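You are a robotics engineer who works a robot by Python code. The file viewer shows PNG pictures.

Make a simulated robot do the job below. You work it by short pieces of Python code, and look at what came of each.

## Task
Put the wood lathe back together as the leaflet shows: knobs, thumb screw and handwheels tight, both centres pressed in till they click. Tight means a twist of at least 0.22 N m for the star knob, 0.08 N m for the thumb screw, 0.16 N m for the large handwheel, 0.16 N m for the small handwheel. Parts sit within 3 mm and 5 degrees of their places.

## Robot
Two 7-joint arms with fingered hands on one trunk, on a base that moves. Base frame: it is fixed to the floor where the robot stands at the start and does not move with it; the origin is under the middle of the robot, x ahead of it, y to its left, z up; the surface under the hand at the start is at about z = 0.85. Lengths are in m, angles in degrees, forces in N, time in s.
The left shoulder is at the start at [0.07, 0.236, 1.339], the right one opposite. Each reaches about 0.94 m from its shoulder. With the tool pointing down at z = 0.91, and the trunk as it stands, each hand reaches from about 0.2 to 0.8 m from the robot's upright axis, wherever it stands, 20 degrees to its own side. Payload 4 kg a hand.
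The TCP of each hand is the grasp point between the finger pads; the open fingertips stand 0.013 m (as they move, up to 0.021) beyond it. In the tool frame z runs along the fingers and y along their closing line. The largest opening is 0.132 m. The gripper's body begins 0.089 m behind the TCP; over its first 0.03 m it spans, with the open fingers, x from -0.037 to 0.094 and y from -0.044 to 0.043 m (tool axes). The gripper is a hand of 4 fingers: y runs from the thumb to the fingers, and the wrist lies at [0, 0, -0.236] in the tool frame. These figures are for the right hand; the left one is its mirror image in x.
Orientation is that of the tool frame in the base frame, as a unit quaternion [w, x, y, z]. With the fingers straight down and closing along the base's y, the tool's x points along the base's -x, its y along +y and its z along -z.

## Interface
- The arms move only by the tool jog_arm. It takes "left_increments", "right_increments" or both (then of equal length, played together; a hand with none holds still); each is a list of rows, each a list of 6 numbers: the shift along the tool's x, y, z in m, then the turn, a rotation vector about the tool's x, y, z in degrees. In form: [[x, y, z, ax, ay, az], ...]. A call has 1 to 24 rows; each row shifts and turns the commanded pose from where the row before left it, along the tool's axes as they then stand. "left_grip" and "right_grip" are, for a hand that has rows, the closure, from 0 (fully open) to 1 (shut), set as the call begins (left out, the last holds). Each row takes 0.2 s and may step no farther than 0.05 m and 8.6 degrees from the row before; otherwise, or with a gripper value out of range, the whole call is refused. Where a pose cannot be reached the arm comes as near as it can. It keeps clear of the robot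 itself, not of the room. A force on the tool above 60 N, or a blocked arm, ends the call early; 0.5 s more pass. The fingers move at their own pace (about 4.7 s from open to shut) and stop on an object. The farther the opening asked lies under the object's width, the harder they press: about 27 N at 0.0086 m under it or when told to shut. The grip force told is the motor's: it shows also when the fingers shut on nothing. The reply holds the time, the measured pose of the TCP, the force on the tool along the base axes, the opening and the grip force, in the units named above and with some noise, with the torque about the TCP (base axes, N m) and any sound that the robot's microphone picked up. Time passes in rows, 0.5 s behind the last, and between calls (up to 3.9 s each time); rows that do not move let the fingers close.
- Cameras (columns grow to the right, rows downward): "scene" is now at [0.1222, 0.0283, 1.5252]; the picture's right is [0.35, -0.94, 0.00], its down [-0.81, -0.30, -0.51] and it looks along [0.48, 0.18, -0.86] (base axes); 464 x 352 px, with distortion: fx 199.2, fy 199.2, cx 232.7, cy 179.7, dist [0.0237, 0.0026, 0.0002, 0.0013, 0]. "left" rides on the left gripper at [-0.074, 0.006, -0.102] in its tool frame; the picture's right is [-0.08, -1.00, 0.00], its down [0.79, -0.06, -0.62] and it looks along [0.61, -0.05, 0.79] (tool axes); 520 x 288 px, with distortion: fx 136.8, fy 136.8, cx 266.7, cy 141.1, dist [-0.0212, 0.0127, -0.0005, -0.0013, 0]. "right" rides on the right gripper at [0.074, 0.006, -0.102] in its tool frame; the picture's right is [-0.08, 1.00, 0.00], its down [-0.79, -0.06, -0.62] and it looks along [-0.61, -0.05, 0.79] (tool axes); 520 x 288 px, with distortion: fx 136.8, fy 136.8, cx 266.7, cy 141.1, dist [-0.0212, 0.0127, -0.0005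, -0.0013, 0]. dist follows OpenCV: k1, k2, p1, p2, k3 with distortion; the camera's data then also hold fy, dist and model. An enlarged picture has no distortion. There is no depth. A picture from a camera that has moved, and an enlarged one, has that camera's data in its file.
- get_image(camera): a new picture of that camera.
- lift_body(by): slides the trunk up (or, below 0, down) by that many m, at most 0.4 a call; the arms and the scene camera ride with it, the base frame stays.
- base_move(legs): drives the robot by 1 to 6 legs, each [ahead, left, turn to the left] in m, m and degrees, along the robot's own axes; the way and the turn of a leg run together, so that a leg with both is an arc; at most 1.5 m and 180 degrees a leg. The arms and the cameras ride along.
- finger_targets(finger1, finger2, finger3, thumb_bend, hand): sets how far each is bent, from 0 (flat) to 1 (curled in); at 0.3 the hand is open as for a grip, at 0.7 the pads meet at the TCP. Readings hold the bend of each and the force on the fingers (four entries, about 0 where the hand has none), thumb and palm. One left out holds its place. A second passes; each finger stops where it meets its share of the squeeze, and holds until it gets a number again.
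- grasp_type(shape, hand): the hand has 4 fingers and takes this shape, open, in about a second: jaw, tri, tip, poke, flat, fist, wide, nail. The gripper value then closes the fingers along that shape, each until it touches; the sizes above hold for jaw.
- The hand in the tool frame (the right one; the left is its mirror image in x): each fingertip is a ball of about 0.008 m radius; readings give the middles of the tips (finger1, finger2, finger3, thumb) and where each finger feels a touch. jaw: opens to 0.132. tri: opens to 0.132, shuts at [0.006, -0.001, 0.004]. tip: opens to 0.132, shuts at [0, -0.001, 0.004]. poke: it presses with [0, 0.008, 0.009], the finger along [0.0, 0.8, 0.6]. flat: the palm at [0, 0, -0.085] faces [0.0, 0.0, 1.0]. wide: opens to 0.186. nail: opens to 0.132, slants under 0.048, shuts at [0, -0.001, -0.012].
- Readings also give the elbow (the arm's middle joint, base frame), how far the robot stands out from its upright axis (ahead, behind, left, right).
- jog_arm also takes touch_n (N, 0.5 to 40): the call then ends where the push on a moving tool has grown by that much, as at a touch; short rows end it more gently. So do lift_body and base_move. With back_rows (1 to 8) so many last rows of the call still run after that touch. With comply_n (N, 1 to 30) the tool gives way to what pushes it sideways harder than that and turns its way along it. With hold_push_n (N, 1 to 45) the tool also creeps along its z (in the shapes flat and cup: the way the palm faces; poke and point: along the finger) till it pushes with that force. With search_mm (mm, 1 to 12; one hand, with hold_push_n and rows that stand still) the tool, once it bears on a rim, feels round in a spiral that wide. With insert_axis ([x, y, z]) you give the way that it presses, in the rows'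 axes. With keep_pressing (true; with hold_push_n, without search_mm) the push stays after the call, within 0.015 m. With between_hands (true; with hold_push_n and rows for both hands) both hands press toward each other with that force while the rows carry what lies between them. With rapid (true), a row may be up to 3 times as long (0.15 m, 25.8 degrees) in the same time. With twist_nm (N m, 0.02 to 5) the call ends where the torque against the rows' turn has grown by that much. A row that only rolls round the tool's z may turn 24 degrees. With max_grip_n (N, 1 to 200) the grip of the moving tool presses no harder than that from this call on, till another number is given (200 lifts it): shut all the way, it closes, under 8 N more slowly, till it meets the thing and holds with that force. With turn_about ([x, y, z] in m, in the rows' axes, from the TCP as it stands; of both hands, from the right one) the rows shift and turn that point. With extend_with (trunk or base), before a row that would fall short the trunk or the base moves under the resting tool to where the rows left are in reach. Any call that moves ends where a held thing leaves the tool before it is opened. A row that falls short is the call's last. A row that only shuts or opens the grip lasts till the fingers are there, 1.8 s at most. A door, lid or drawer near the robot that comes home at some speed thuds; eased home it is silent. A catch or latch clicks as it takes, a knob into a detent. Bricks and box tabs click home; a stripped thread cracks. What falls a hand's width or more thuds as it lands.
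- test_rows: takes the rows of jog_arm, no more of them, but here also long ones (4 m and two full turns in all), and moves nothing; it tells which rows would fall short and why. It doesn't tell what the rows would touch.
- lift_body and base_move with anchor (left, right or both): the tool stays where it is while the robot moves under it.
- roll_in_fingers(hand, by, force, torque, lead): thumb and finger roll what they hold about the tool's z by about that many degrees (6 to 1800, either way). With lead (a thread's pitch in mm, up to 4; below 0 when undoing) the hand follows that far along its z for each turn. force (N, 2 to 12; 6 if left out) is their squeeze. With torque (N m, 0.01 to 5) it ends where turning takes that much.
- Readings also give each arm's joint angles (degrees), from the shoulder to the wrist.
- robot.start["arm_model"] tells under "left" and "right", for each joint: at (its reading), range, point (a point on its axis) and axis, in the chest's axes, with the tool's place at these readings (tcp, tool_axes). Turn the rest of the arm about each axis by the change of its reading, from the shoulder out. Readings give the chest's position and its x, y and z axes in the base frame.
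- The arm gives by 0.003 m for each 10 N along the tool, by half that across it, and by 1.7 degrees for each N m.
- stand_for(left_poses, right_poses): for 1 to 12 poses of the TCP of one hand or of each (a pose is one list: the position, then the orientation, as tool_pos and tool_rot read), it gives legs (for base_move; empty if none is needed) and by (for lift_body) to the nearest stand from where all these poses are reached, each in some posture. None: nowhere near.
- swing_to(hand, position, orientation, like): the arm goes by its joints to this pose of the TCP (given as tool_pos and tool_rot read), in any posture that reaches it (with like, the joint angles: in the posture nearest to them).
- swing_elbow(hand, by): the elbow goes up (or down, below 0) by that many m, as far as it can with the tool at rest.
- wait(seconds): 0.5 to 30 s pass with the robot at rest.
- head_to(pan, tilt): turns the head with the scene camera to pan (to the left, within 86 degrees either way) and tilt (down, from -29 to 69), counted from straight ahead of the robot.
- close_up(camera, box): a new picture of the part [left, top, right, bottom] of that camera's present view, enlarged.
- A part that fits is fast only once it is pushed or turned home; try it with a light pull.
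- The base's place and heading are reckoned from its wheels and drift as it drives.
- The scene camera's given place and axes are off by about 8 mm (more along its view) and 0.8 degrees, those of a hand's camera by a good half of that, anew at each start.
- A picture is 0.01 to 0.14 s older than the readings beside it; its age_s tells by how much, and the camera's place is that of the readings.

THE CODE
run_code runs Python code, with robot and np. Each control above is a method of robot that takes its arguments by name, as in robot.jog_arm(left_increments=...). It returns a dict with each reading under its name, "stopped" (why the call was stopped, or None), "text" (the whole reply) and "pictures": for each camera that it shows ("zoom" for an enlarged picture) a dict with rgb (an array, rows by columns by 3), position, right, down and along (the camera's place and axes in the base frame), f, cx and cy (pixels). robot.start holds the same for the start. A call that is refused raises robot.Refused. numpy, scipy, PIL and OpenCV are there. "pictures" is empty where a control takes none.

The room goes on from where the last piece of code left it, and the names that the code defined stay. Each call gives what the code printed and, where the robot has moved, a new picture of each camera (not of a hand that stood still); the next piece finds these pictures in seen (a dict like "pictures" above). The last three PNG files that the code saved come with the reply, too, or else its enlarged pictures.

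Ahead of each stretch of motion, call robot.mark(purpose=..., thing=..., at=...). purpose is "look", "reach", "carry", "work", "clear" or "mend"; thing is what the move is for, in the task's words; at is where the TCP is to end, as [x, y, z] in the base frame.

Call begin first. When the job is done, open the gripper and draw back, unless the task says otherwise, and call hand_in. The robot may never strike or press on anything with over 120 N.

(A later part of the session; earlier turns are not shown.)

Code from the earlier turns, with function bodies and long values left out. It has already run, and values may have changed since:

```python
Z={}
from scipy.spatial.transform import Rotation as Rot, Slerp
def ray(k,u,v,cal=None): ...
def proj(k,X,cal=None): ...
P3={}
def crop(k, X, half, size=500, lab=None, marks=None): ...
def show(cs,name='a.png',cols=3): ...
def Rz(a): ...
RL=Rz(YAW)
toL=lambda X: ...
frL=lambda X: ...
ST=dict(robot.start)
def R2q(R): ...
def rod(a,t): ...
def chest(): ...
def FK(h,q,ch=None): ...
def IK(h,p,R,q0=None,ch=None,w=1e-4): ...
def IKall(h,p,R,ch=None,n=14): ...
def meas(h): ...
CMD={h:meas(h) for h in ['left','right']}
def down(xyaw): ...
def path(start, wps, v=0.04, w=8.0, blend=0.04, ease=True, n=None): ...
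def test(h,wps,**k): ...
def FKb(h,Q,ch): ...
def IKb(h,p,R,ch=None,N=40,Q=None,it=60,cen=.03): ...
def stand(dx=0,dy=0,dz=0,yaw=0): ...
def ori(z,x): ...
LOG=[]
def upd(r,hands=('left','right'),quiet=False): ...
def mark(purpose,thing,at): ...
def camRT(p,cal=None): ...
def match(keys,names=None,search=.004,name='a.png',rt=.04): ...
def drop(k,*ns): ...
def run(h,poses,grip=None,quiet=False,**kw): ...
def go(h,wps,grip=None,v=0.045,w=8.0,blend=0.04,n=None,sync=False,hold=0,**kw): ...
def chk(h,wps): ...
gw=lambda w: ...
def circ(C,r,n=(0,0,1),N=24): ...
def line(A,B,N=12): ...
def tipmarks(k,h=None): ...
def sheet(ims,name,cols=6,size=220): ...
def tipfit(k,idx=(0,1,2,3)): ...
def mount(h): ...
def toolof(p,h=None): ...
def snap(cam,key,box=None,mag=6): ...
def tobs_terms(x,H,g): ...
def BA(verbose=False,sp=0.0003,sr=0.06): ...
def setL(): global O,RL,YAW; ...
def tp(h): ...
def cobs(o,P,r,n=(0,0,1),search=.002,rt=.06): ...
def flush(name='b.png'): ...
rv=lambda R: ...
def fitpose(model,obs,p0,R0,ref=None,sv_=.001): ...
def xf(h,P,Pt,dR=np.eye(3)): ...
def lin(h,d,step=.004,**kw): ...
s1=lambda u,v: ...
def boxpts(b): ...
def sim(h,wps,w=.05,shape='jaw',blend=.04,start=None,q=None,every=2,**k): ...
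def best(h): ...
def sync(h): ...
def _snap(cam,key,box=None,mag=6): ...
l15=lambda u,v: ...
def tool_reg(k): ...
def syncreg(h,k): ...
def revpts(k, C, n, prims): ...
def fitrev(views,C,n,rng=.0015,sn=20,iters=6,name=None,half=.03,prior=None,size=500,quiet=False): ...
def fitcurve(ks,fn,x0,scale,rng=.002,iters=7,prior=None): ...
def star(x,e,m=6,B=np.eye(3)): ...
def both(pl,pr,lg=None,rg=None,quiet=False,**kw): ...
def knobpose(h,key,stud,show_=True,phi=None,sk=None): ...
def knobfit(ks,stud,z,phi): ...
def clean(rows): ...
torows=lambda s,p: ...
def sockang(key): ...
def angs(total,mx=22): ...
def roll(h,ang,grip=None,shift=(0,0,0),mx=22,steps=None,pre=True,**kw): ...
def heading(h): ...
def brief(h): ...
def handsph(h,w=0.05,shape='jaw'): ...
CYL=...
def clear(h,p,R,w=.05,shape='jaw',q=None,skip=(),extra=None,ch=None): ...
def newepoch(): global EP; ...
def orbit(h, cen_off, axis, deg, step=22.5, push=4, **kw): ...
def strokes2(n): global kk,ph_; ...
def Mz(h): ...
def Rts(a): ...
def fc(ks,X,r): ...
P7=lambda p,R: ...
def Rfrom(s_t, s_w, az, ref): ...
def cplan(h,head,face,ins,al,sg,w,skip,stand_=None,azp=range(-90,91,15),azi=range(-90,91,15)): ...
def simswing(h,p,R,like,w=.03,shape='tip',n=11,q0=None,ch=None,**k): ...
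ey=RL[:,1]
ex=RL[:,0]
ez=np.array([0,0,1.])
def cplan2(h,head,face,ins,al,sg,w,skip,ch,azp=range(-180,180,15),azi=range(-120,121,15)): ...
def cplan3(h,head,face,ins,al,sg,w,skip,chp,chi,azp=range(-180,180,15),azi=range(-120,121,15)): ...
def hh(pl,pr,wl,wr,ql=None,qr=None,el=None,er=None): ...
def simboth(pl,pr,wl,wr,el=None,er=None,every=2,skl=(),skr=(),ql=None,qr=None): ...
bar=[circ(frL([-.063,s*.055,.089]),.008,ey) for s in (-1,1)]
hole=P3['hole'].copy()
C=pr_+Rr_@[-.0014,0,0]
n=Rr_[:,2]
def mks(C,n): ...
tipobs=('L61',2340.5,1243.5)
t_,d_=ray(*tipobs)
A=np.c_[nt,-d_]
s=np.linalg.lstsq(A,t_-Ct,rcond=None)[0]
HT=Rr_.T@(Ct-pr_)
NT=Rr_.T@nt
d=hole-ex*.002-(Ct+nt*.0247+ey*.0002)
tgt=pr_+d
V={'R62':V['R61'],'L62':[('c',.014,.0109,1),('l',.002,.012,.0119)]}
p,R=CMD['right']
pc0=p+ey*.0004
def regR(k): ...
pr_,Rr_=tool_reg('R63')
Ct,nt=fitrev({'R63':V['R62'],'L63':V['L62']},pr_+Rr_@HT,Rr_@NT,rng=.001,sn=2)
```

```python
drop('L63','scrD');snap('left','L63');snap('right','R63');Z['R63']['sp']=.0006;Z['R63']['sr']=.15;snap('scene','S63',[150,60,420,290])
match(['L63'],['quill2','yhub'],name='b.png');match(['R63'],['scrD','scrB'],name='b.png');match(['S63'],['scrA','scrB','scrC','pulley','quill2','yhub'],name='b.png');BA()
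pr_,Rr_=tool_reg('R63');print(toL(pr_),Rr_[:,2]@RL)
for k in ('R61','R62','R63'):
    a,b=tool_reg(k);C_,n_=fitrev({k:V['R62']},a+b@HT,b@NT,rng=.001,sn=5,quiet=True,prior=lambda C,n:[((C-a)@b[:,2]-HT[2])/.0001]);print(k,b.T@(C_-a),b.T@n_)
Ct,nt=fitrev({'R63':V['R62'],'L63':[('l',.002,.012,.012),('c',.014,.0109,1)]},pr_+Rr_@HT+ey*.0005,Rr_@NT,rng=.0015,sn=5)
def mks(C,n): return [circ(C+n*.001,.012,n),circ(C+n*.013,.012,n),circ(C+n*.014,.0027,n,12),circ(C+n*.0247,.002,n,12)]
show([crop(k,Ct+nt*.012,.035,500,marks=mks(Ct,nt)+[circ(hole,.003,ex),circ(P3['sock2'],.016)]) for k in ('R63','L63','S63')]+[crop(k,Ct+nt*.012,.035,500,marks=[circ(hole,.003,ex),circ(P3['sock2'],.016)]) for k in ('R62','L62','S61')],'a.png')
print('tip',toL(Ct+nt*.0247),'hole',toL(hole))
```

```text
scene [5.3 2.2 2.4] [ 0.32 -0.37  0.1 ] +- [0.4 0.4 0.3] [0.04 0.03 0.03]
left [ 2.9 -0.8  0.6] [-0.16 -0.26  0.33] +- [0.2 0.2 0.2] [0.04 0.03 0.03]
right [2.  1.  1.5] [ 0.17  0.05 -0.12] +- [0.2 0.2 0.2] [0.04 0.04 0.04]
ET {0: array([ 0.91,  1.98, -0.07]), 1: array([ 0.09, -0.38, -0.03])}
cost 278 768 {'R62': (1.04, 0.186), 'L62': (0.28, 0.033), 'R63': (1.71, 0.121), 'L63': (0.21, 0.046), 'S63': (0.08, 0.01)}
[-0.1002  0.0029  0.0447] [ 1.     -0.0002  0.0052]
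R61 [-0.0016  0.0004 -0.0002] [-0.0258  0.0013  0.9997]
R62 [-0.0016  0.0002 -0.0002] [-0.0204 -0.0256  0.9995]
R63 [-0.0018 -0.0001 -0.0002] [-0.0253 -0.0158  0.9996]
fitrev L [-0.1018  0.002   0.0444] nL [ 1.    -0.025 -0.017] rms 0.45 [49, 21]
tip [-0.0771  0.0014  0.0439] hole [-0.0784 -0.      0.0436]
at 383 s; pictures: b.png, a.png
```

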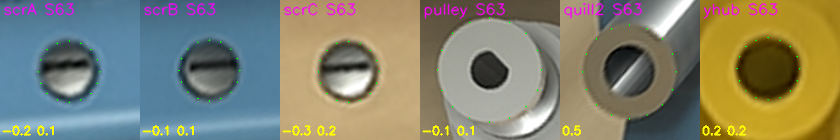

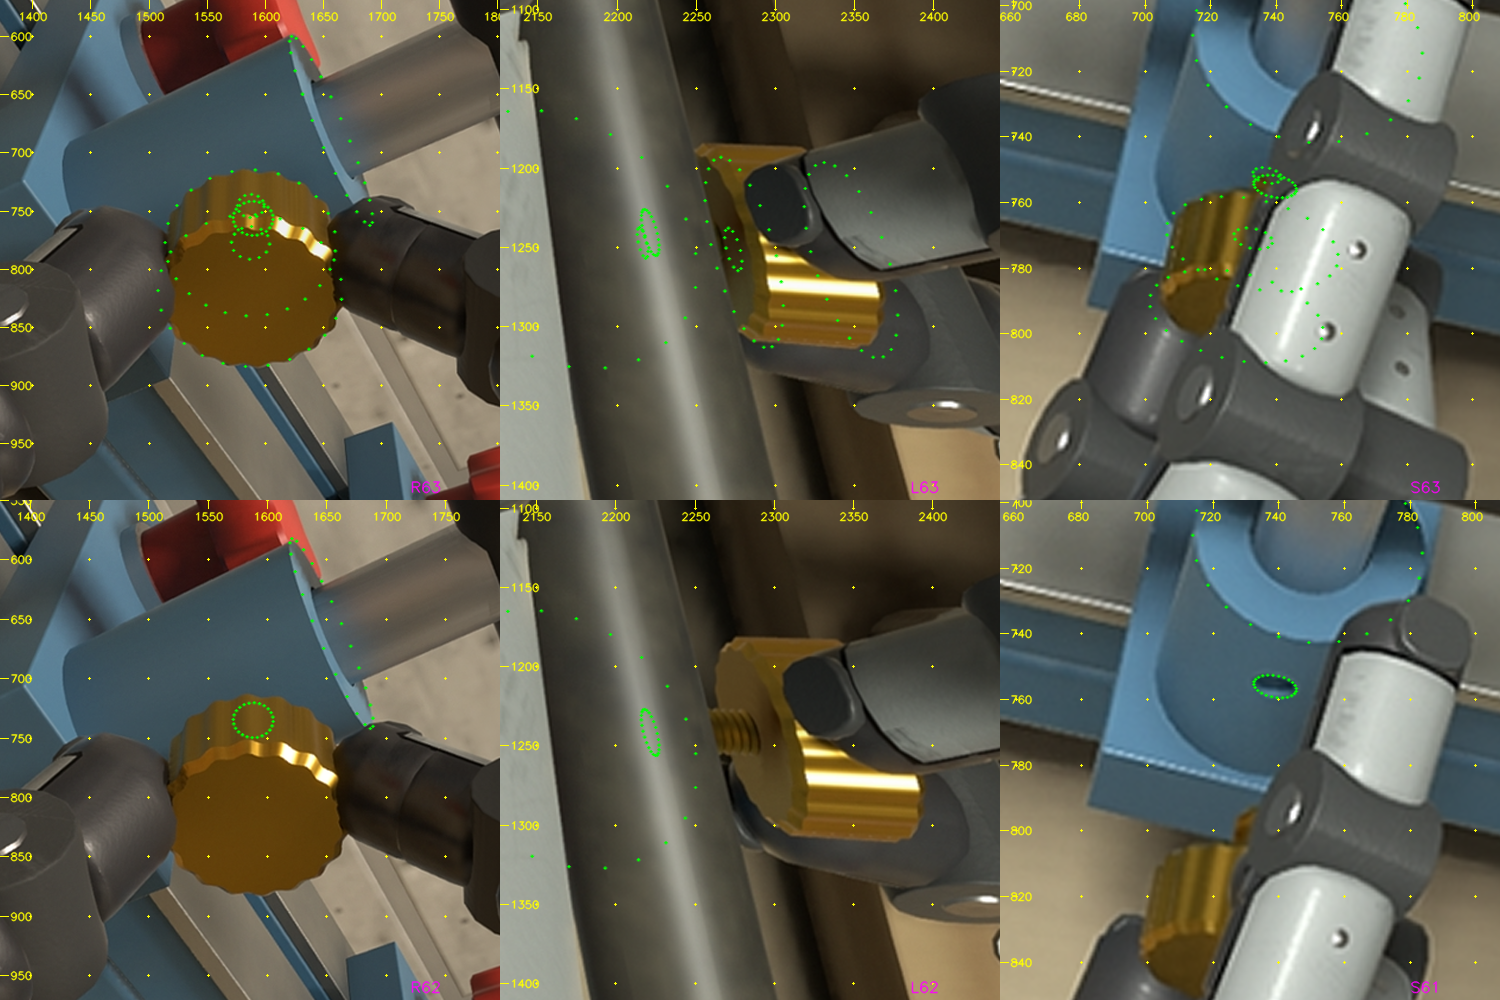

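```python
CYL['spurtip']=(2,np.array([-.15,-.01]),.002,-.05,-.009)
for x in (-.100,-.095):
    print([(a,clear('right',frL([x,0,.0436]),Rts(a),.028,'tip',skip=('sock','post'))[0][1][0]) for a in list(range(-90,-64,5))+list(range(25,56,5))])
p,R=CMD['right'];c=p+R@[HT[0],0,0];cor=-ey*.0006-ez*.0006
A=np.linspace(0,98,13)[1:]
ps=[(c+cor*min(1,(i+1)/2)+ex*.0006*min(1,(i+1)/2)+ex*a/360*.001-R@Rz(a)@[HT[0],0,0],R@Rz(a)) for i,a in enumerate(A)]
run('right',ps+[ps[-1]]*2,twist_nm=.1,quiet=True);brief('right');print(ST['right_mean force'])
def aang(): R=meas('right')[1];return np.degrees(Rot.from_matrix(Rts(0).T@R).as_rotvec()).round(1)
print(aang())
snap('left','L64',[330,150,460,260]);snap('scene','S64',[230,140,320,230]);snap('right','R64',[180,60,350,200])
Ct=frL([-.0998,0,.0436]);show([crop(k,Ct+ex*.012,.03,500,marks=mks(Ct,ex)) for k in ('R64','L64','S64')],'a.png')
```

```text
[(-90, -7), (-85, -5), (-80, -1), (-75, 3), (-70, 7), (-65, 8), (25, 14), (30, 10), (35, 6), (40, 1), (45, -3), (50, -8), (55, -10)]
[(-90, -6), (-85, -3), (-80, 0), (-75, 3), (-70, 3), (-65, 3), (25, 11), (30, 8), (35, 3), (40, -1), (45, -5), (50, -8), (55, -10)]
  hd -85.4 L [-0.1007  0.0013  0.0444] F [ 2.2 -1.5 -0.8] Mz 0.033 w 0.0202 [0.0, 13.7, 0.1, 0.0, 14.4, 0.1] j7 100.4 | None [] [None, [-0.0012, 0.0116, 0.0054], None, [-0.0016, -0.0116, 0.0025]]
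[-1.23, -0.29, 2.76]
[ 0.2  0.4 30.3]
at 386 s; pictures: scene, right, a.png
```

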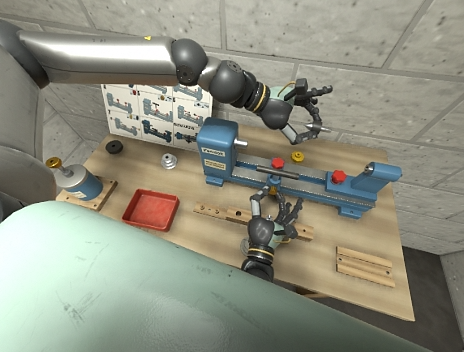

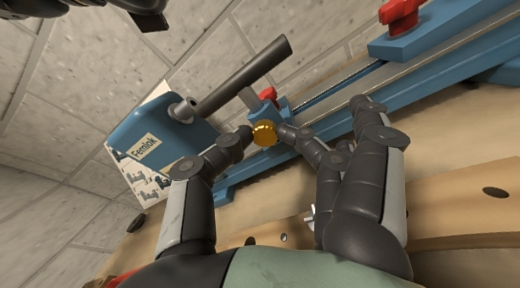

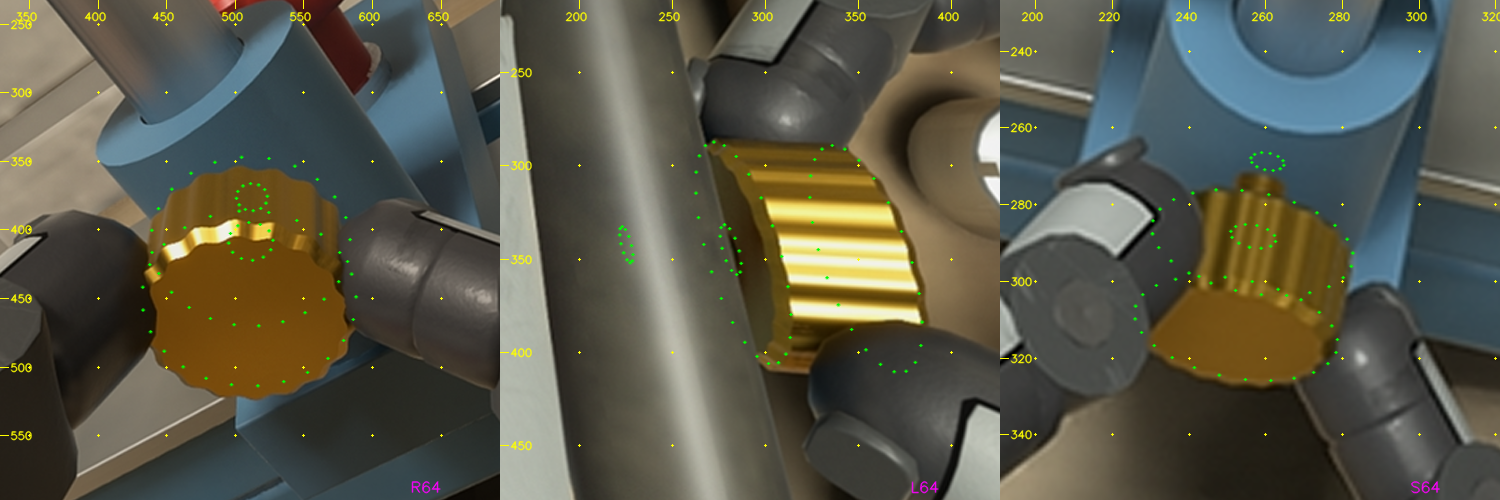

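```python
p,R=CMD['right'];q=p-ex*.0015+ez*.0004
run('right',[(q,R)]*4,quiet=True);brief('right');print(np.array(ST['right_mean force'])@RL)
snap('left','L65',[330,150,460,260]);snap('scene','S65',[230,140,320,230]);snap('right','R65',[180,60,350,200])
show([crop(k,Ct+ex*.012,.03,500,marks=mks(Ct,ex)) for k in ('R65','L65','S65')],'a.png')
```

```text
hd -85.5 L [-0.101   0.0014  0.0446] F [0.7 1.2 1.3] Mz -0.028 w 0.0202 [0.0, 13.6, 0.1, 0.0, 13.1, 0.1] j7 100.0 | None [] [None, [-0.0011, 0.0117, 0.0042], None, [-0.0016, -0.0118, 0.0034]]
[ 1.0958 -0.3125  0.57  ]
at 387 s; pictures: scene, a.png
```

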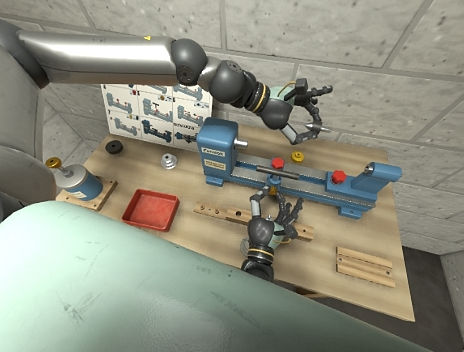

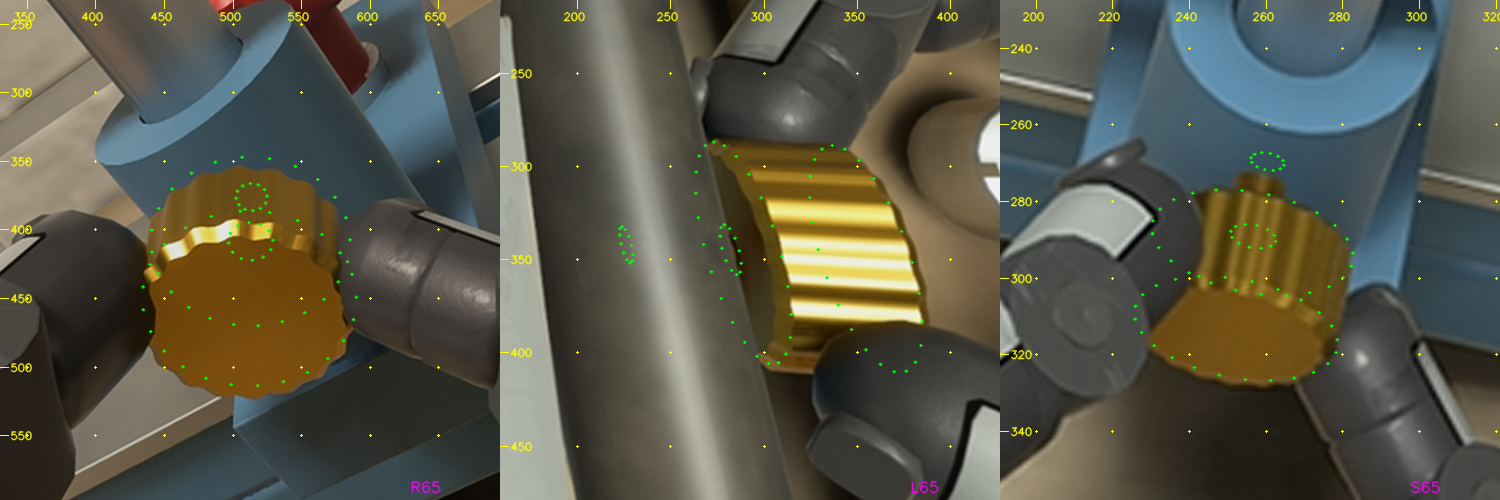

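```python
p,R=CMD['right'];q=p-ex*.0012
run('right',[(q,R)]*3,quiet=True);brief('right');print(np.array(ST['right_mean force'])@RL)
snap('left','L66',[330,150,460,260]);snap('scene','S66',[230,140,320,230]);snap('right','R66',[180,60,350,200])
show([crop(k,Ct+ex*.012,.03,500,marks=mks(Ct,ex)) for k in ('R66','L66','S66')],'a.png')
def inhand(k):
    a,b=tool_reg(k);C_,n_=fitrev({k:V['R62']},a+b@HT,b[:,2],rng=.002,sn=.5,quiet=True);return b.T@(C_-a)
print(inhand('R66'),inhand('R62'))
```

```text
hd -85.4 L [-0.1012  0.0012  0.0445] F [ 1.5 -1.2  4.5] Mz 0.008 w 0.0201 [0.1, 13.0, 0.1, 0.0, 13.4, 0.1] j7 100.1 | None [] [None, [-0.0012, 0.0119, 0.0044], None, [-0.0026, -0.0121, 0.0034]]
[3.8019 0.1699 1.04  ]
[-0.0002  0.     -0.0025] [ 0.0003  0.0004 -0.0034]
at 388 s; pictures: scene, a.png
```

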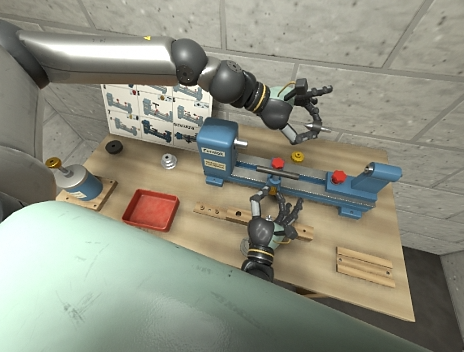

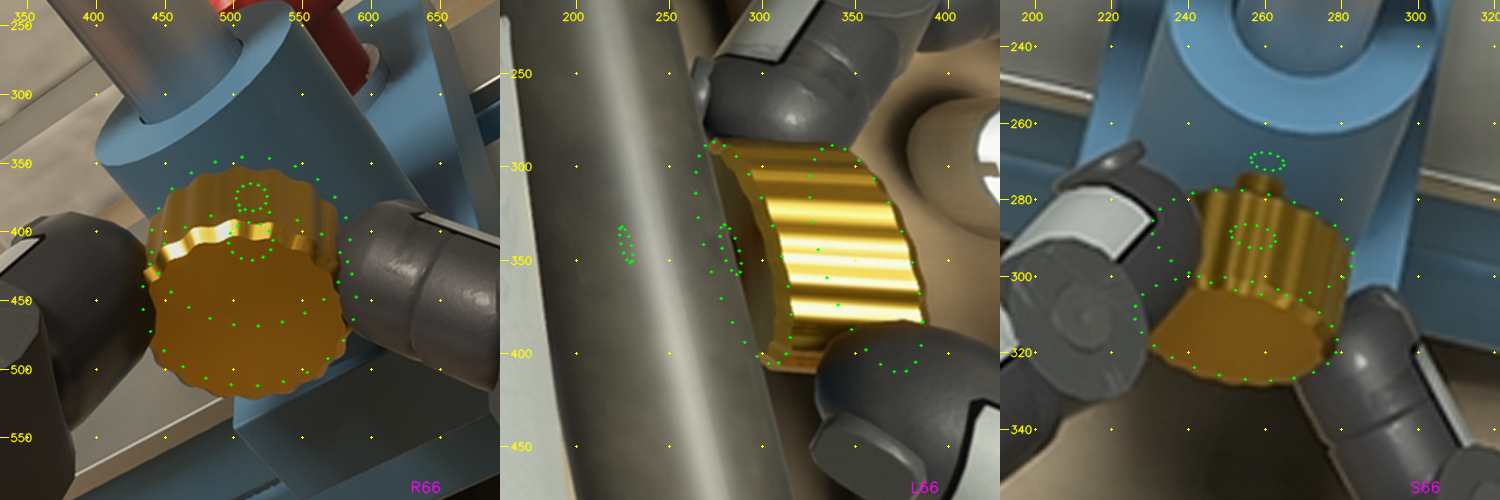

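```python
def inhand(k,z=0.):
    a,b=tool_reg(k);C_,n_=fitrev({k:V['R62']},a+b@[0,0,z],b[:,2],rng=.003,sn=.5,quiet=True,prior=lambda C,n:[((C-a)@b[:,2]-z)/.00005]);return b.T@(C_-a)
p,R=CMD['right'];p1=p+ex*.0016
ps=[(p1,R)]+[(p1,R@Rz(a)) for a in angs(-99,22)];ps[-1]=(p1+R@[-.0014,0,0],ps[-1][1])
run('right',ps,grip=gw(.027),quiet=True);brief('right');print(aang())
snap('right','R67',[225,100,305,165]);print(inhand('R67'))
```

```text
  hd 95.5 L [-0.1015  0.0022  0.044 ] F [ 0.1 -1.  -0.1] Mz 0.02 w 0.0266 [0.0, 0.1, 0.0, 0.0, 0.1, 0.0] j7 3.4 | None [] None
[  0.1   0.2 -68.9]
[ 0.0004 -0.0008 -0.    ]
at 389 s; pictures: scene, right, 2354_zoom.png, 2355_zoom.png, 2356_zoom.png
```

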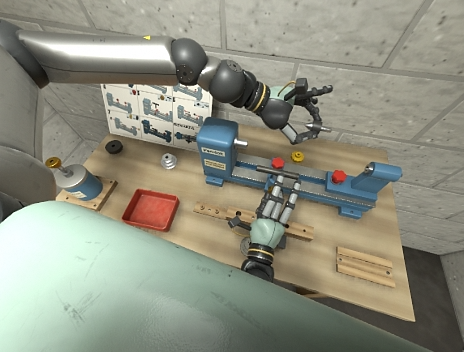

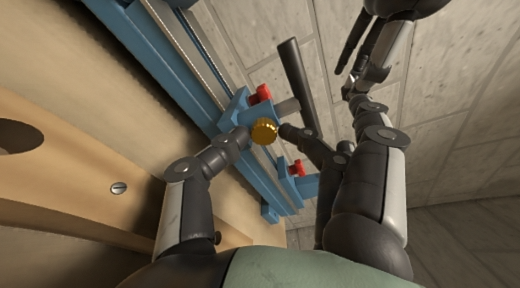

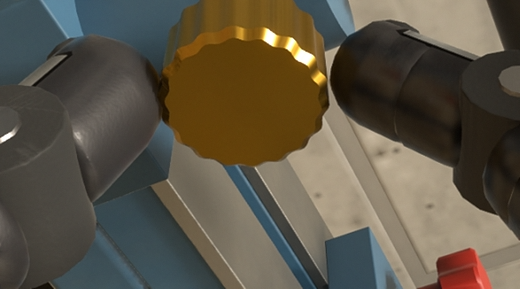

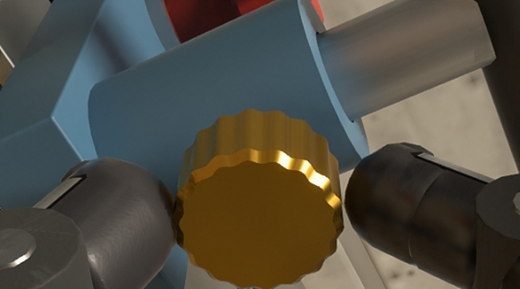

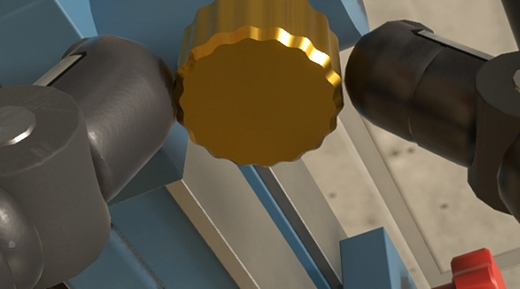

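```python
def headx(k):
    snap('left',k,[355,185,420,232]);im=Z[k]['rgb'].astype(float)
    # the head's outer edge along the line of the axis, against the bar's edge
    uv=proj(k,frL([-.098,0,.0556]));v=int(uv[1]);row=im[v-4:v+5].mean(0);g=row[:,0]-row[:,2]*1.9;return row,g
NS=1
def tstroke(ang=100,back=True,adv=.00028,tw=.08):
    global NS
    r=roll('right',ang,grip=gw(.012),twist_nm=tw,max_grip_n=6,quiet=True);NS+=1;print(NS,aang()[2],end='');brief('right')
    if r['stopped'] or not back: return False
    F=np.array(ST['right_wrist_force'])
    roll('right',-ang,grip=gw(.0295),shift=ex*adv,quiet=True);return True
snap('left','La',[345,175,430,240])
for i in range(3):
    if not tstroke(): break
snap('left','Lb',[345,175,430,240]);snap('right','R68',[225,100,305,165]);print(inhand('R68'),ST['time_s'])
show([crop(k,Ct+ex*.012,.02,500,marks=mks(Ct,ex)) for k in ('La','Lb','R68')],'a.png')
```

```text
2 31.1  hd -85.1 L [-0.1014  0.0022  0.0436] F [ 1.2  1.  -0.4] Mz -0.058 w 0.02 [0.0, 6.4, 0.0, 0.0, 4.7, 0.1] j7 101.2 | None [] [None, [-0.0004, 0.0113, 0.0049], None, [0.0006, -0.0129, 0.0026]]
3 31.2  hd -85.5 L [-0.1011  0.0021  0.0435] F [0.2 0.2 2.4] Mz 0.011 w 0.0192 [0.0, 6.5, 0.1, 0.0, 5.4, 0.0] j7 101.7 | None [] [None, [0.0001, 0.0116, 0.0046], None, [0.0001, -0.0122, 0.0027]]
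4 31.5  hd -85.0 L [-0.0991  0.0019  0.0436] F [0.7 0.4 2.4] Mz -0.028 w 0.0202 [0.1, 5.8, 0.0, 0.0, 4.7, 0.1] j7 101.7 | None [] [None, [0.0012, 0.0126, 0.0053], None, [-0.0004, -0.012, 0.0025]]
[ 0.0013 -0.0003 -0.    ] 404.5
at 404 s; pictures: scene, a.png
```

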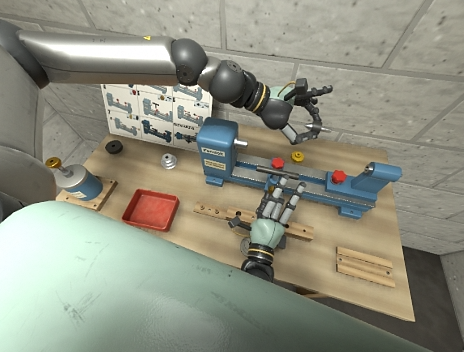

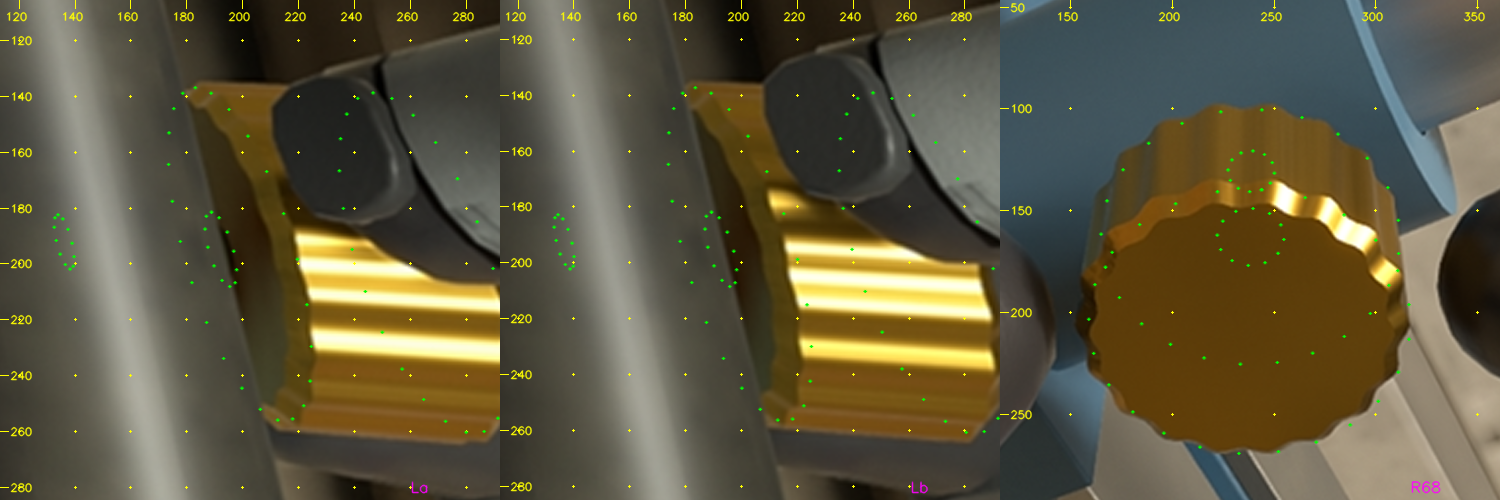

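```python
def tstroke(ang=100,adv=.00028,tw=.07,extra=np.zeros(3)):
    global NS
    r=roll('right',ang,grip=gw(.012),twist_nm=tw,max_grip_n=6,quiet=True);NS+=1;print(NS,aang()[2],end='');brief('right')
    if r['stopped'] or Mz('right')<-.085 or np.linalg.norm(ST['right_wrist_force'])>8: return False
    roll('right',-ang,grip=gw(.0295),shift=ex*adv+extra,quiet=True);return True
for i in range(8):
    if not tstroke(extra=(ex*.0006+ey*.0004)*(i==0)): break
snap('left','Lc',[345,175,430,240]);snap('right','R68',[200,70,330,185]);print(inhand('R68'),ST['time_s']);snap('scene','S68',[230,130,330,230])
show([crop(k,Ct+ex*.012,.02,500,marks=mks(Ct,ex)) for k in ('Lc','R68')]+[crop('S68',frL([-.063,0,.07]),.07,marks=bar)],'a.png')
```

```text
5 31.2  hd -84.7 L [-0.0993  0.002   0.0441] F [ 0.3 -0.   0.3] Mz 0.002 w 0.0191 [0.0, 6.8, 0.0, 0.1, 5.2, 0.0] j7 101.3 | None [] [None, [-0.001, 0.0116, 0.0049], None, [0.001, -0.0117, 0.0042]]
6 31.5  hd -85.0 L [-0.0977  0.0011  0.0428] F [0.5 1.2 2.3] Mz -0.025 w 0.0195 [0.0, 6.4, 0.0, 0.1, 5.1, 0.0] j7 101.4 | None [] [None, [0.0, 0.0114, 0.005], None, [-0.0001, -0.0115, 0.0035]]
7 31.5  hd -85.1 L [-0.0979  0.0009  0.0419] F [0.4 0.4 2.6] Mz -0.017 w 0.0191 [0.0, 6.3, 0.0, 0.1, 4.8, 0.1] j7 101.9 | None [] [None, [0.0008, 0.0117, 0.0061], None, [-0.0008, -0.0122, 0.0025]]
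8 31.2  hd -85.5 L [-0.0975  0.0009  0.0421] F [0.5 0.3 1.9] Mz -0.02 w 0.0213 [0.1, 5.6, 0.1, 0.0, 4.9, 0.0] j7 101.8 | None [] [None, [-0.0013, 0.0129, 0.005], None, [-0.0002, -0.0116, 0.0025]]
9 31.6  hd -85.3 L [-0.0976  0.0009  0.0432] F [3.2 1.5 2.6] Mz -0.008 w 0.0197 [0.0, 6.0, 0.0, 0.0, 4.7, 0.0] j7 102.0 | None [] [None, [-0.0004, 0.012, 0.0052], None, [0.0005, -0.0122, 0.0031]]
10 31.5  hd -85.4 L [-0.0971  0.0004  0.0425] F [0.6 1.5 2.2] Mz -0.028 w 0.0191 [0.0, 6.7, 0.1, 0.0, 5.3, 0.1] j7 102.0 | None [] [None, [0.0003, 0.0123, 0.0056], None, [-0.0006, -0.0115, 0.0031]]
11 31.5  hd -85.5 L [-0.0982  0.0003  0.0435] F [1.  0.7 1.7] Mz -0.048 w 0.0205 [0.0, 5.4, 0.1, 0.0, 4.7, 0.1] j7 102.1 | None [] [None, [-0.001, 0.0114, 0.0046], None, [-0.0015, -0.0121, 0.0031]]
12 31.6  hd -84.9 L [-0.0968  0.0004  0.0436] F [ 1.9 -1.5  2.3] Mz 0.011 w 0.0191 [0.1, 5.5, 0.0, 0.0, 5.5, 0.0] j7 102.2 | None [] [None, [-0.0006, 0.0121, 0.0061], None, [0.001, -0.0111, 0.0031]]
[-0.0005 -0.0001 -0.    ] 444.8
at 445 s; pictures: scene, right, a.png
```

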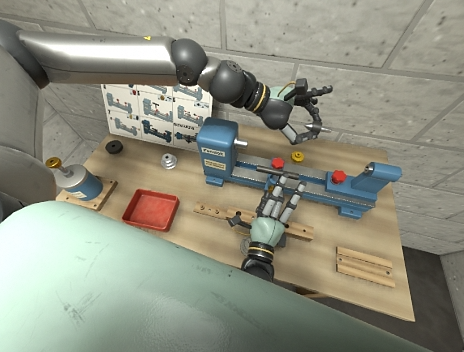

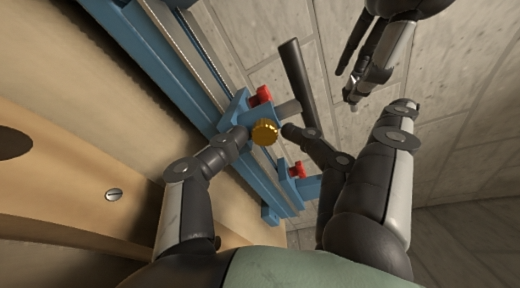

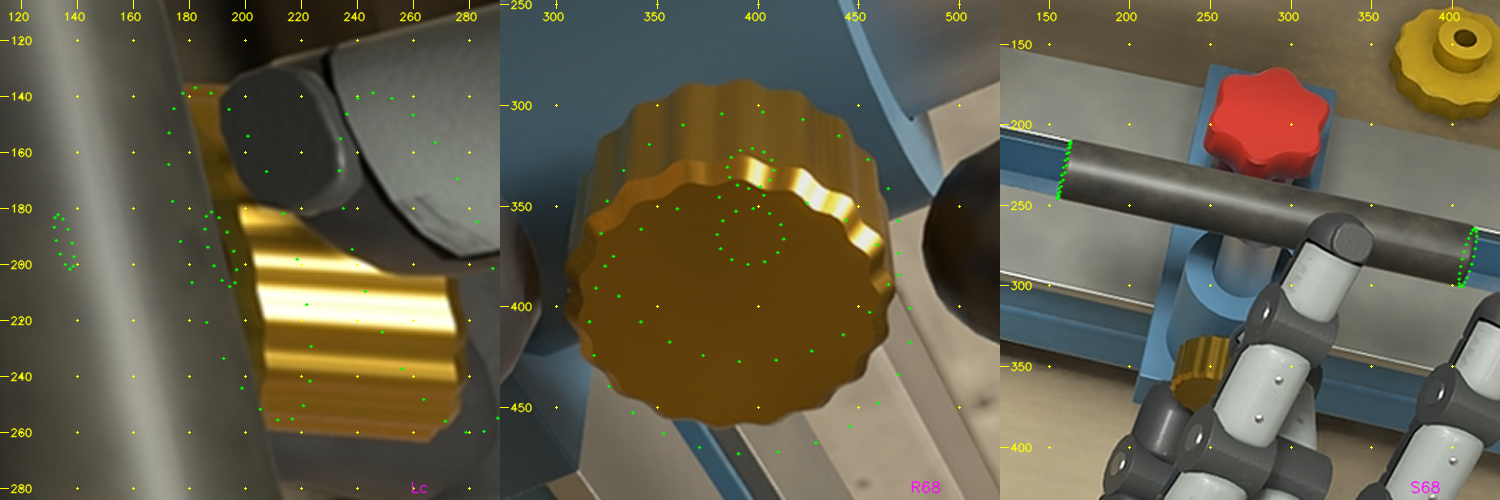

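```python
for i in range(7):
    if not tstroke(adv=.00018,extra=(ez*.0003)*(i==0)): break
snap('left','Ld',[345,175,430,240]);snap('right','R69',[200,70,330,185]);print(inhand('R69'),ST['time_s']);snap('scene','S69',[230,130,330,230])
show([crop(k,Ct+ex*.012,.02,500,marks=mks(Ct,ex)) for k in ('Ld','R69')]+[crop('S69',frL([-.063,0,.07]),.07,marks=bar)],'a.png')
```

```text
13 31.4  hd -84.8 L [-0.0963  0.0014  0.0433] F [-0.7  0.8  1.9] Mz -0.012 w 0.0206 [0.0, 5.4, 0.0, 0.0, 4.9, 0.0] j7 101.6 | None [] [None, [-0.0001, 0.0129, 0.0047], None, [-0.0003, -0.0105, 0.0035]]
14 31.2  hd -85.2 L [-0.0963  0.0012  0.043 ] F [ 3.1 -0.3  1.3] Mz -0.01 w 0.0195 [0.0, 5.6, 0.0, 0.0, 6.2, 0.0] j7 101.8 | None [] [None, [0.0008, 0.0121, 0.006], None, [-0.0022, -0.0119, 0.0044]]
15 31.0  hd -85.0 L [-0.0966  0.0014  0.0432] F [ 0.5  2.1 -0.6] Mz -0.11 w 0.0184 [0.1, 6.5, 0.0, 0.0, 5.5, 0.0] j7 101.1 | stopped in row 7 (right hand): the torque grew by the amount asked; the commanded pose is now the measured one [] [None, [0.0002, 0.0136, 0.0059], None, [0.0008, -0.011, 0.0042]]
[-0.0002  0.0004 -0.    ] 457.8
at 458 s; pictures: scene, right, a.png
```

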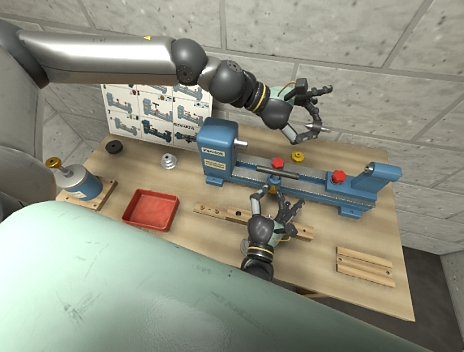

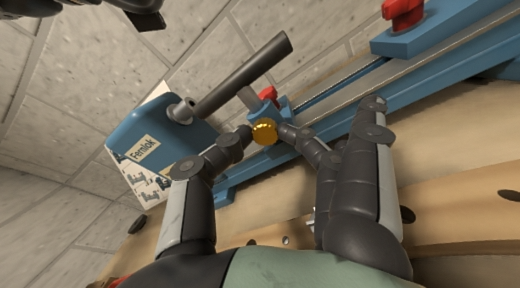

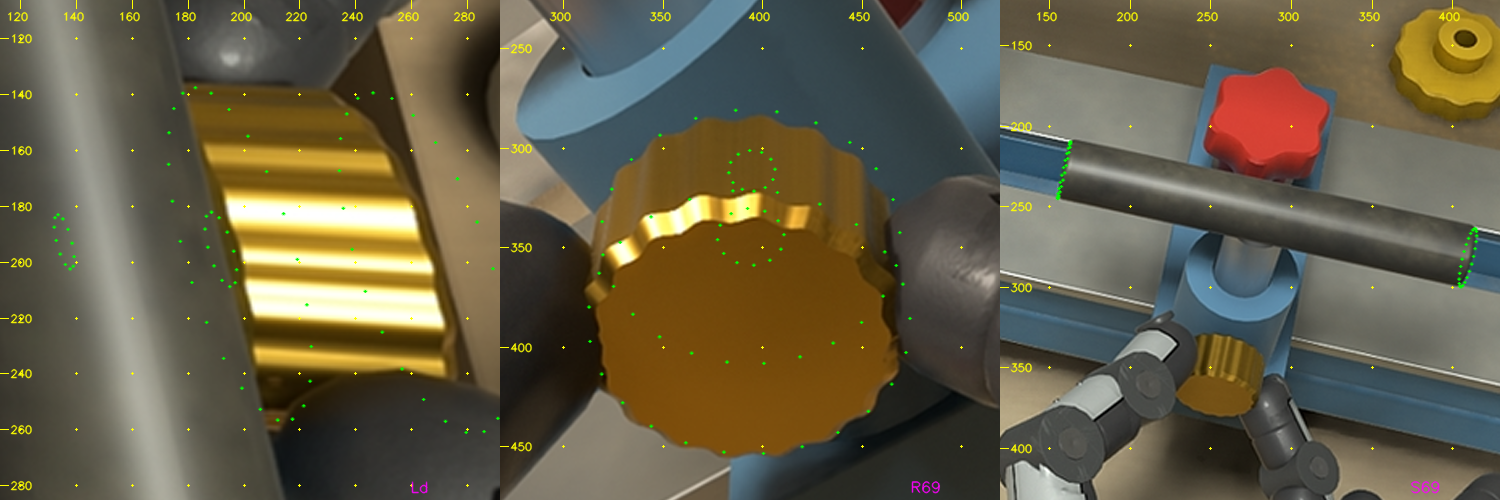

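```python
r=robot.get_image(camera='right');print([k for k in r])
def avgM(h,n=5):
    M=[]
    for i in range(n):
        upd(robot.wait(seconds=.5),quiet=True);M.append(Mz(h))
    print('Mz',np.round(M,3),np.mean(M).round(3),'F',(np.array(ST[h+'_mean force'])@RL).round(2),ST[h+'_finger forces']);return np.mean(M)
avgM('right',4)
```

```text
['stopped', 'text', 'taken', 'pictures']
Mz [-0.1   -0.071 -0.117 -0.1  ] -0.097 F [-0.54 -1.19 -0.77] [0.0, 6.7, 0.1, 0.0, 5.3, 0.0]
at 460 s; pictures: scene
```

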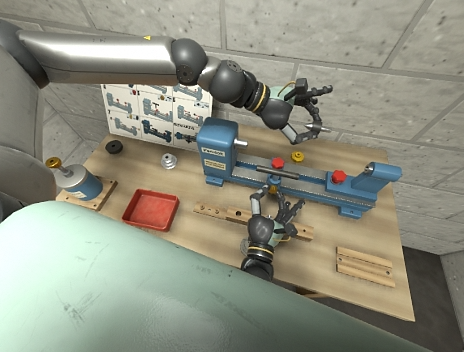

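```python
roll('right',-50,grip=gw(.0295),quiet=True);brief('right');m0=Mz('right')
r=roll('right',0,grip=gw(.010),steps=np.arange(2,45,2.),twist_nm=.125,max_grip_n=14,quiet=True);print(aang());brief('right')
avgM('right',4)
```

```text
hd 95.9 L [-0.0966  0.0008  0.0433] F [0.2 0.8 0.8] Mz 0.038 w 0.0295 [0.1, 0.0, 0.1, 0.0, 0.0, 0.1] j7 52.4 | None [] None
[-0.1  0.3 -8.8]
  hd 97.4 L [-0.0955  0.002   0.0437] F [-0.5  0.8  0.5] Mz -0.093 w 0.0212 [0.1, 11.9, 0.1, 0.0, 11.2, 0.0] j7 62.4 | stopped in row 7 (right hand): the torque grew by the amount asked; the commanded pose is now the measured one [] [None, [-0.0007, 0.0124, 0.005], None, [-0.0006, -0.0126, 0.0022]]
Mz [-0.105 -0.082 -0.093 -0.101] -0.095 F [ 0.27 -0.82 -0.05] [0.1, 11.9, 0.0, 0.0, 11.1, 0.1]
at 467 s; pictures: scene, right
```

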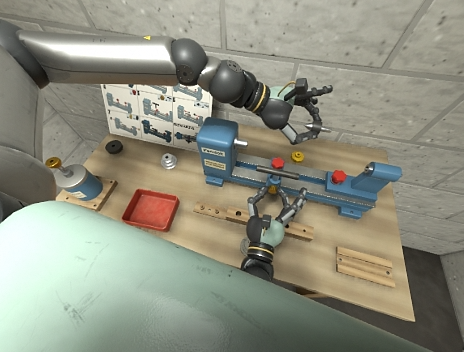

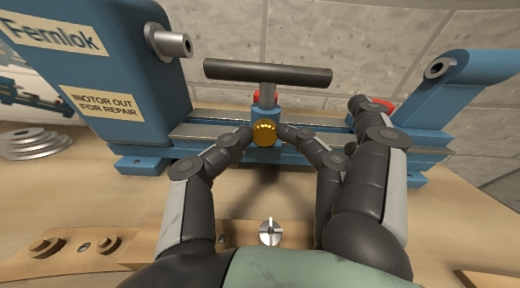

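```python
M=np.array([l['right_moment'] for l in LOG[-90:] if 'right_moment' in l and l['right_grip_force']<.5]);print(len(M),M.mean(0),M.std(0))
M=np.array([l['right_moment'] for l in LOG[-45:] if 'right_moment' in l and l['right_grip_force']<.5]);print(len(M),M.mean(0),M.std(0))
snap('right','R70');Z['R70']['sp']=.0006;Z['R70']['sr']=.15
match(['R70'],['scrA','scrB','scrC','scrD','nose','quill2','spur'],name='b.png')
show([crop('R70',Ct+ex*.012,.02,500),crop('R70',P3['nose'],.025,500),crop('R70',P3['quill2'],.025,500)],'a.png')
```

```text
42 [ 0.     -0.0005 -0.0002] [0.0184 0.0186 0.0164]
15 [0.002 0.002 0.002] [0.0245 0.0194 0.0142]
at 467 s; pictures: b.png, a.png
```

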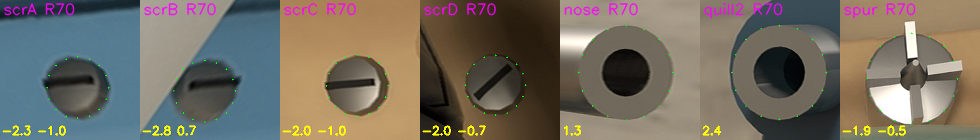

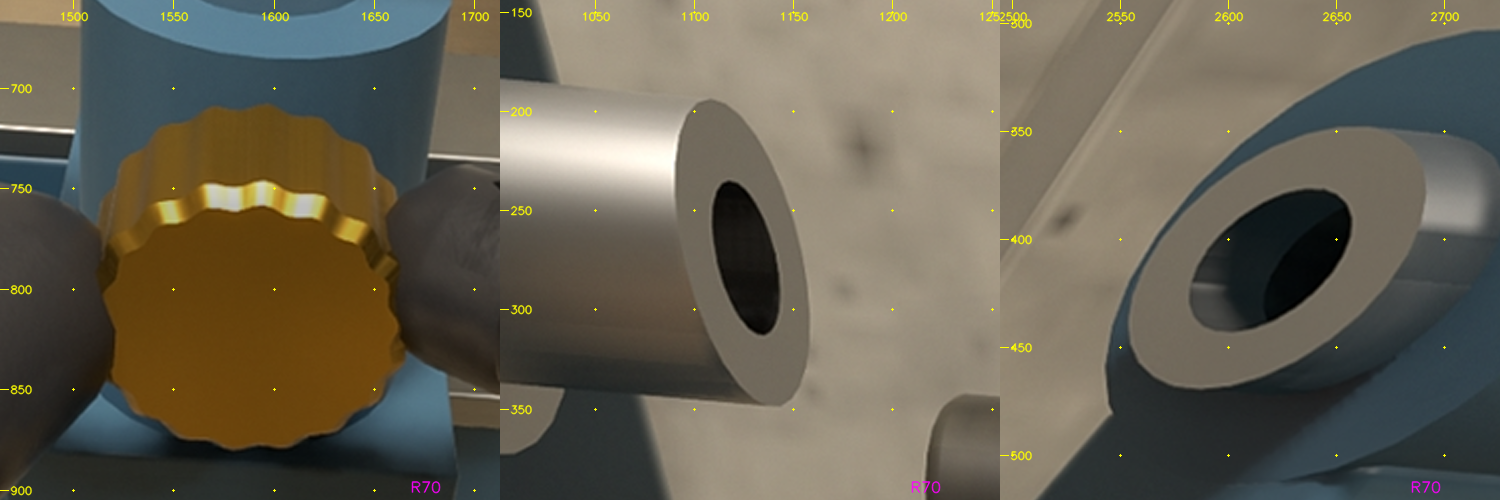

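```python
BA(['nose','quill2','spur'])
r=roll('right',0,steps=[1.5,3,4.5,5.5],quiet=True);print(aang());brief('right')
avgM('right',3)
```

```text
scene [5.3 2.3 2.4] [ 0.32 -0.37  0.09] +- [0.4 0.4 0.3] [0.04 0.03 0.03]
left [ 2.9 -0.9  0.6] [-0.17 -0.26  0.33] +- [0.2 0.2 0.2] [0.04 0.03 0.03]
right [2.  0.9 1.7] [ 0.17  0.05 -0.13] +- [0.2 0.2 0.2] [0.04 0.03 0.04]
ET {0: array([ 0.87,  1.96, -0.07]), 1: array([ 0.07, -0.38, -0.03])}
quill2 [0.5438 0.0058 1.0254] L [-0.0002 -0.2164  0.0995] [0.2 0.2 0.2] {'L61': 0.3, 'L62': 0.3, 'L63': 0.1, 'S63': 0.3, 'R70': 0.3}
nose [0.5151 0.3172 1.0256] L [-0.      0.0963  0.0997] [0.2 0.3 0.2] {'L15': 0.4, 'S0': 0.5, 'L29': 0.1, 'R70': 0.1}
spur [0.3753 0.1977 0.9042] L [-0.1503 -0.0098 -0.0217] [0.1 0.2 0.2] {'S54': 0.4, 'S58': 0.4, 'R58': 0.3, 'L58': 0.2, 'R70': 0.2}
cost 287 782 {'L62': (0.32, 0.038), 'R63': (1.67, 0.104), 'L63': (0.24, 0.052), 'S63': (0.08, 0.011), 'R70': (1.56, 0.092)}
[-0.   0.3 -3.2]
  hd 101.4 L [-0.0958  0.0017  0.0436] F [ 0.6 -1.8  1.9] Mz -0.131 w 0.0211 [0.0, 10.7, 0.0, 0.0, 11.8, 0.0] j7 67.9 | None [] [None, [-0.0006, 0.012, 0.0056], None, [-0.0001, -0.0127, 0.0029]]
Mz [-0.139 -0.102 -0.112] -0.118 F [1.51 1.57 1.3 ] [0.1, 10.8, 0.0, 0.0, 12.4, 0.0]
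at 469 s; pictures: scene, right
```

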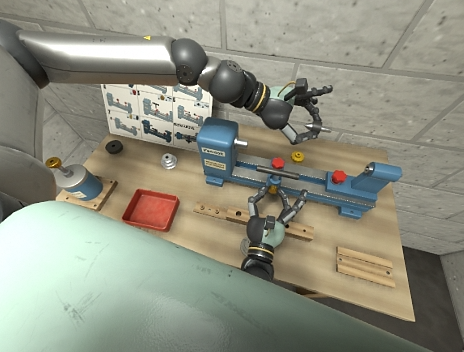

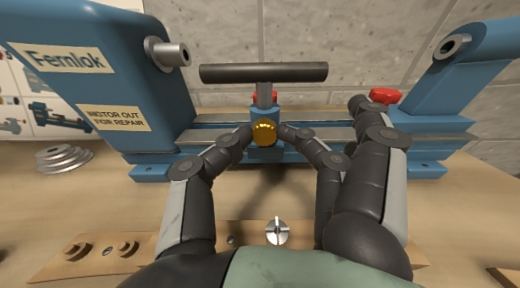

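```python
CYL['tscrewhead']=(0,[0,.0436],.012,-.0965,-.079)
hs=P3['spur']-[0,0,.0075];fs=P3['nose']-ey*.013
ch=chest()
for al in (20,35,50,60,70):
    for sg in (-1,1): cplan3('right',hs,fs,ey,al,sg,.03,('spur','spurtip'),ch,ch)
```

```text
20 -1 pick [(-45, 3, (8, 1.31, 3)), (15, 3, (11, 1.38, 3)), (30, 3, (8, 1.38, 3)), (45, 3, (6, 1.38, 3)), (60, 3, (6, 1.38, 3)), (75, 1, (6, 1.37, 1))]
    ins [(15, 3, (45, 1.16, 3)), (30, 8, (49, 1.18, 19)), (45, 8, (51, 1.18, 19)), (60, 3, (51, 1.17, 12)), (75, 0, (52, 1.16, 0))]
20 1 pick [(-105, 1, (19, 1.25, 1)), (-90, 4, (15, 1.27, 4)), (-75, 2, (12, 1.27, 2)), (-15, 3, (9, 1.36, 3)), (45, 3, (1, 1.36, 3))]
    ins [(0, 8, (25, 1.08, 10)), (15, 8, (18, 1.13, 22)), (30, 8, (12, 1.1, 25)), (45, 8, (22, 1.26, 8))]
35 -1 pick [(-60, 3, (4, 0.93, 3)), (-45, 3, (2, 1.19, 3))]
    ins [(15, 7, (45, 1.25, 7)), (30, 8, (45, 1.26, 22)), (45, 8, (45, 1.24, 32)), (60, 8, (43, 1.23, 22)), (75, 8, (36, 1.21, 10)), (90, -1, (29, 1.18, -1))]
35 1 pick [(-120, 0, (27, 1.23, 0)), (-105, 3, (21, 1.18, 3)), (-90, 4, (15, 1.15, 4)), (-15, 3, (4, 1.35, 3))]
    ins [(-15, 6, (25, 1.22, 6)), (0, 8, (18, 1.2, 18)), (15, 8, (14, 1.18, 25)), (30, 8, (12, 1.34, 26)), (45, 8, (21, 1.3, 10))]
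50 -1 pick [(-60, 3, (5, 1.0, 3)), (-45, 3, (1, 0.96, 3)), (15, 3, (5, 1.01, 3))]
    ins [(15, 8, (41, 1.32, 9)), (30, 8, (36, 1.31, 24)), (45, 8, (35, 1.3, 35)), (60, 8, (26, 1.28, 29)), (75, 8, (18, 1.22, 19)), (90, 8, (7, 1.18, 9))]
50 1 pick [(-105, 4, (26, 1.13, 4)), (-90, 4, (18, 1.08, 4)), (-15, 3, (3, 0.96, 3))]
    ins [(-15, 8, (15, 1.24, 11)), (0, 8, (11, 1.24, 21)), (15, 8, (9, 1.25, 25)), (30, 8, (12, 1.38, 29)), (45, 8, (15, 1.33, 10)), (60, -1, (20, 1.28, -1))]
60 -1 pick [(-60, 3, (8, 0.98, 3)), (-45, 0, (4, 0.98, 0)), (15, 3, (12, 1.0, 3)), (30, 3, (0, 1.02, 3))]
    ins [(0, 0, (37, 1.36, 0)), (15, 8, (34, 1.35, 11)), (30, 8, (33, 1.34, 27)), (45, 8, (22, 1.33, 36)), (60, 8, (15, 1.25, 31)), (75, 8, (4, 1.21, 21))]
60 1 pick [(-15, 1, (6, 0.96, 1))]
    ins [(-30, 0, (11, 1.25, 0)), (-15, 8, (7, 1.27, 13)), (0, 8, (6, 1.28, 21)), (15, 8, (8, 1.29, 25)), (30, 8, (10, 1.31, 30)), (45, 8, (10, 1.35, 12)), (60, 1, (16, 1.25, 1))]
70 -1 pick [(-60, 0, (13, 0.98, 0)), (15, 2, (17, 0.99, 2)), (30, 3, (3, 1.01, 3))]
    ins [(0, 1, (34, 1.4, 1)), (15, 8, (31, 1.38, 13)), (30, 8, (24, 1.37, 29)), (45, 8, (10, 1.35, 36)), (60, 8, (9, 1.27, 27))]
70 1 pick []
    ins [(-90, -1, (19, 0.95, -1)), (-30, 2, (5, 0.96, 2)), (-15, 8, (2, 1.49, 14)), (0, 8, (3, 1.48, 21)), (15, 8, (7, 1.34, 25)), (30, 8, (13, 1.35, 30)), (45, 8, (7, 1.26, 15)), (60, 2, (8, 1.26, 2))]
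at 469 s; pictures: none, as the robot has not moved
```

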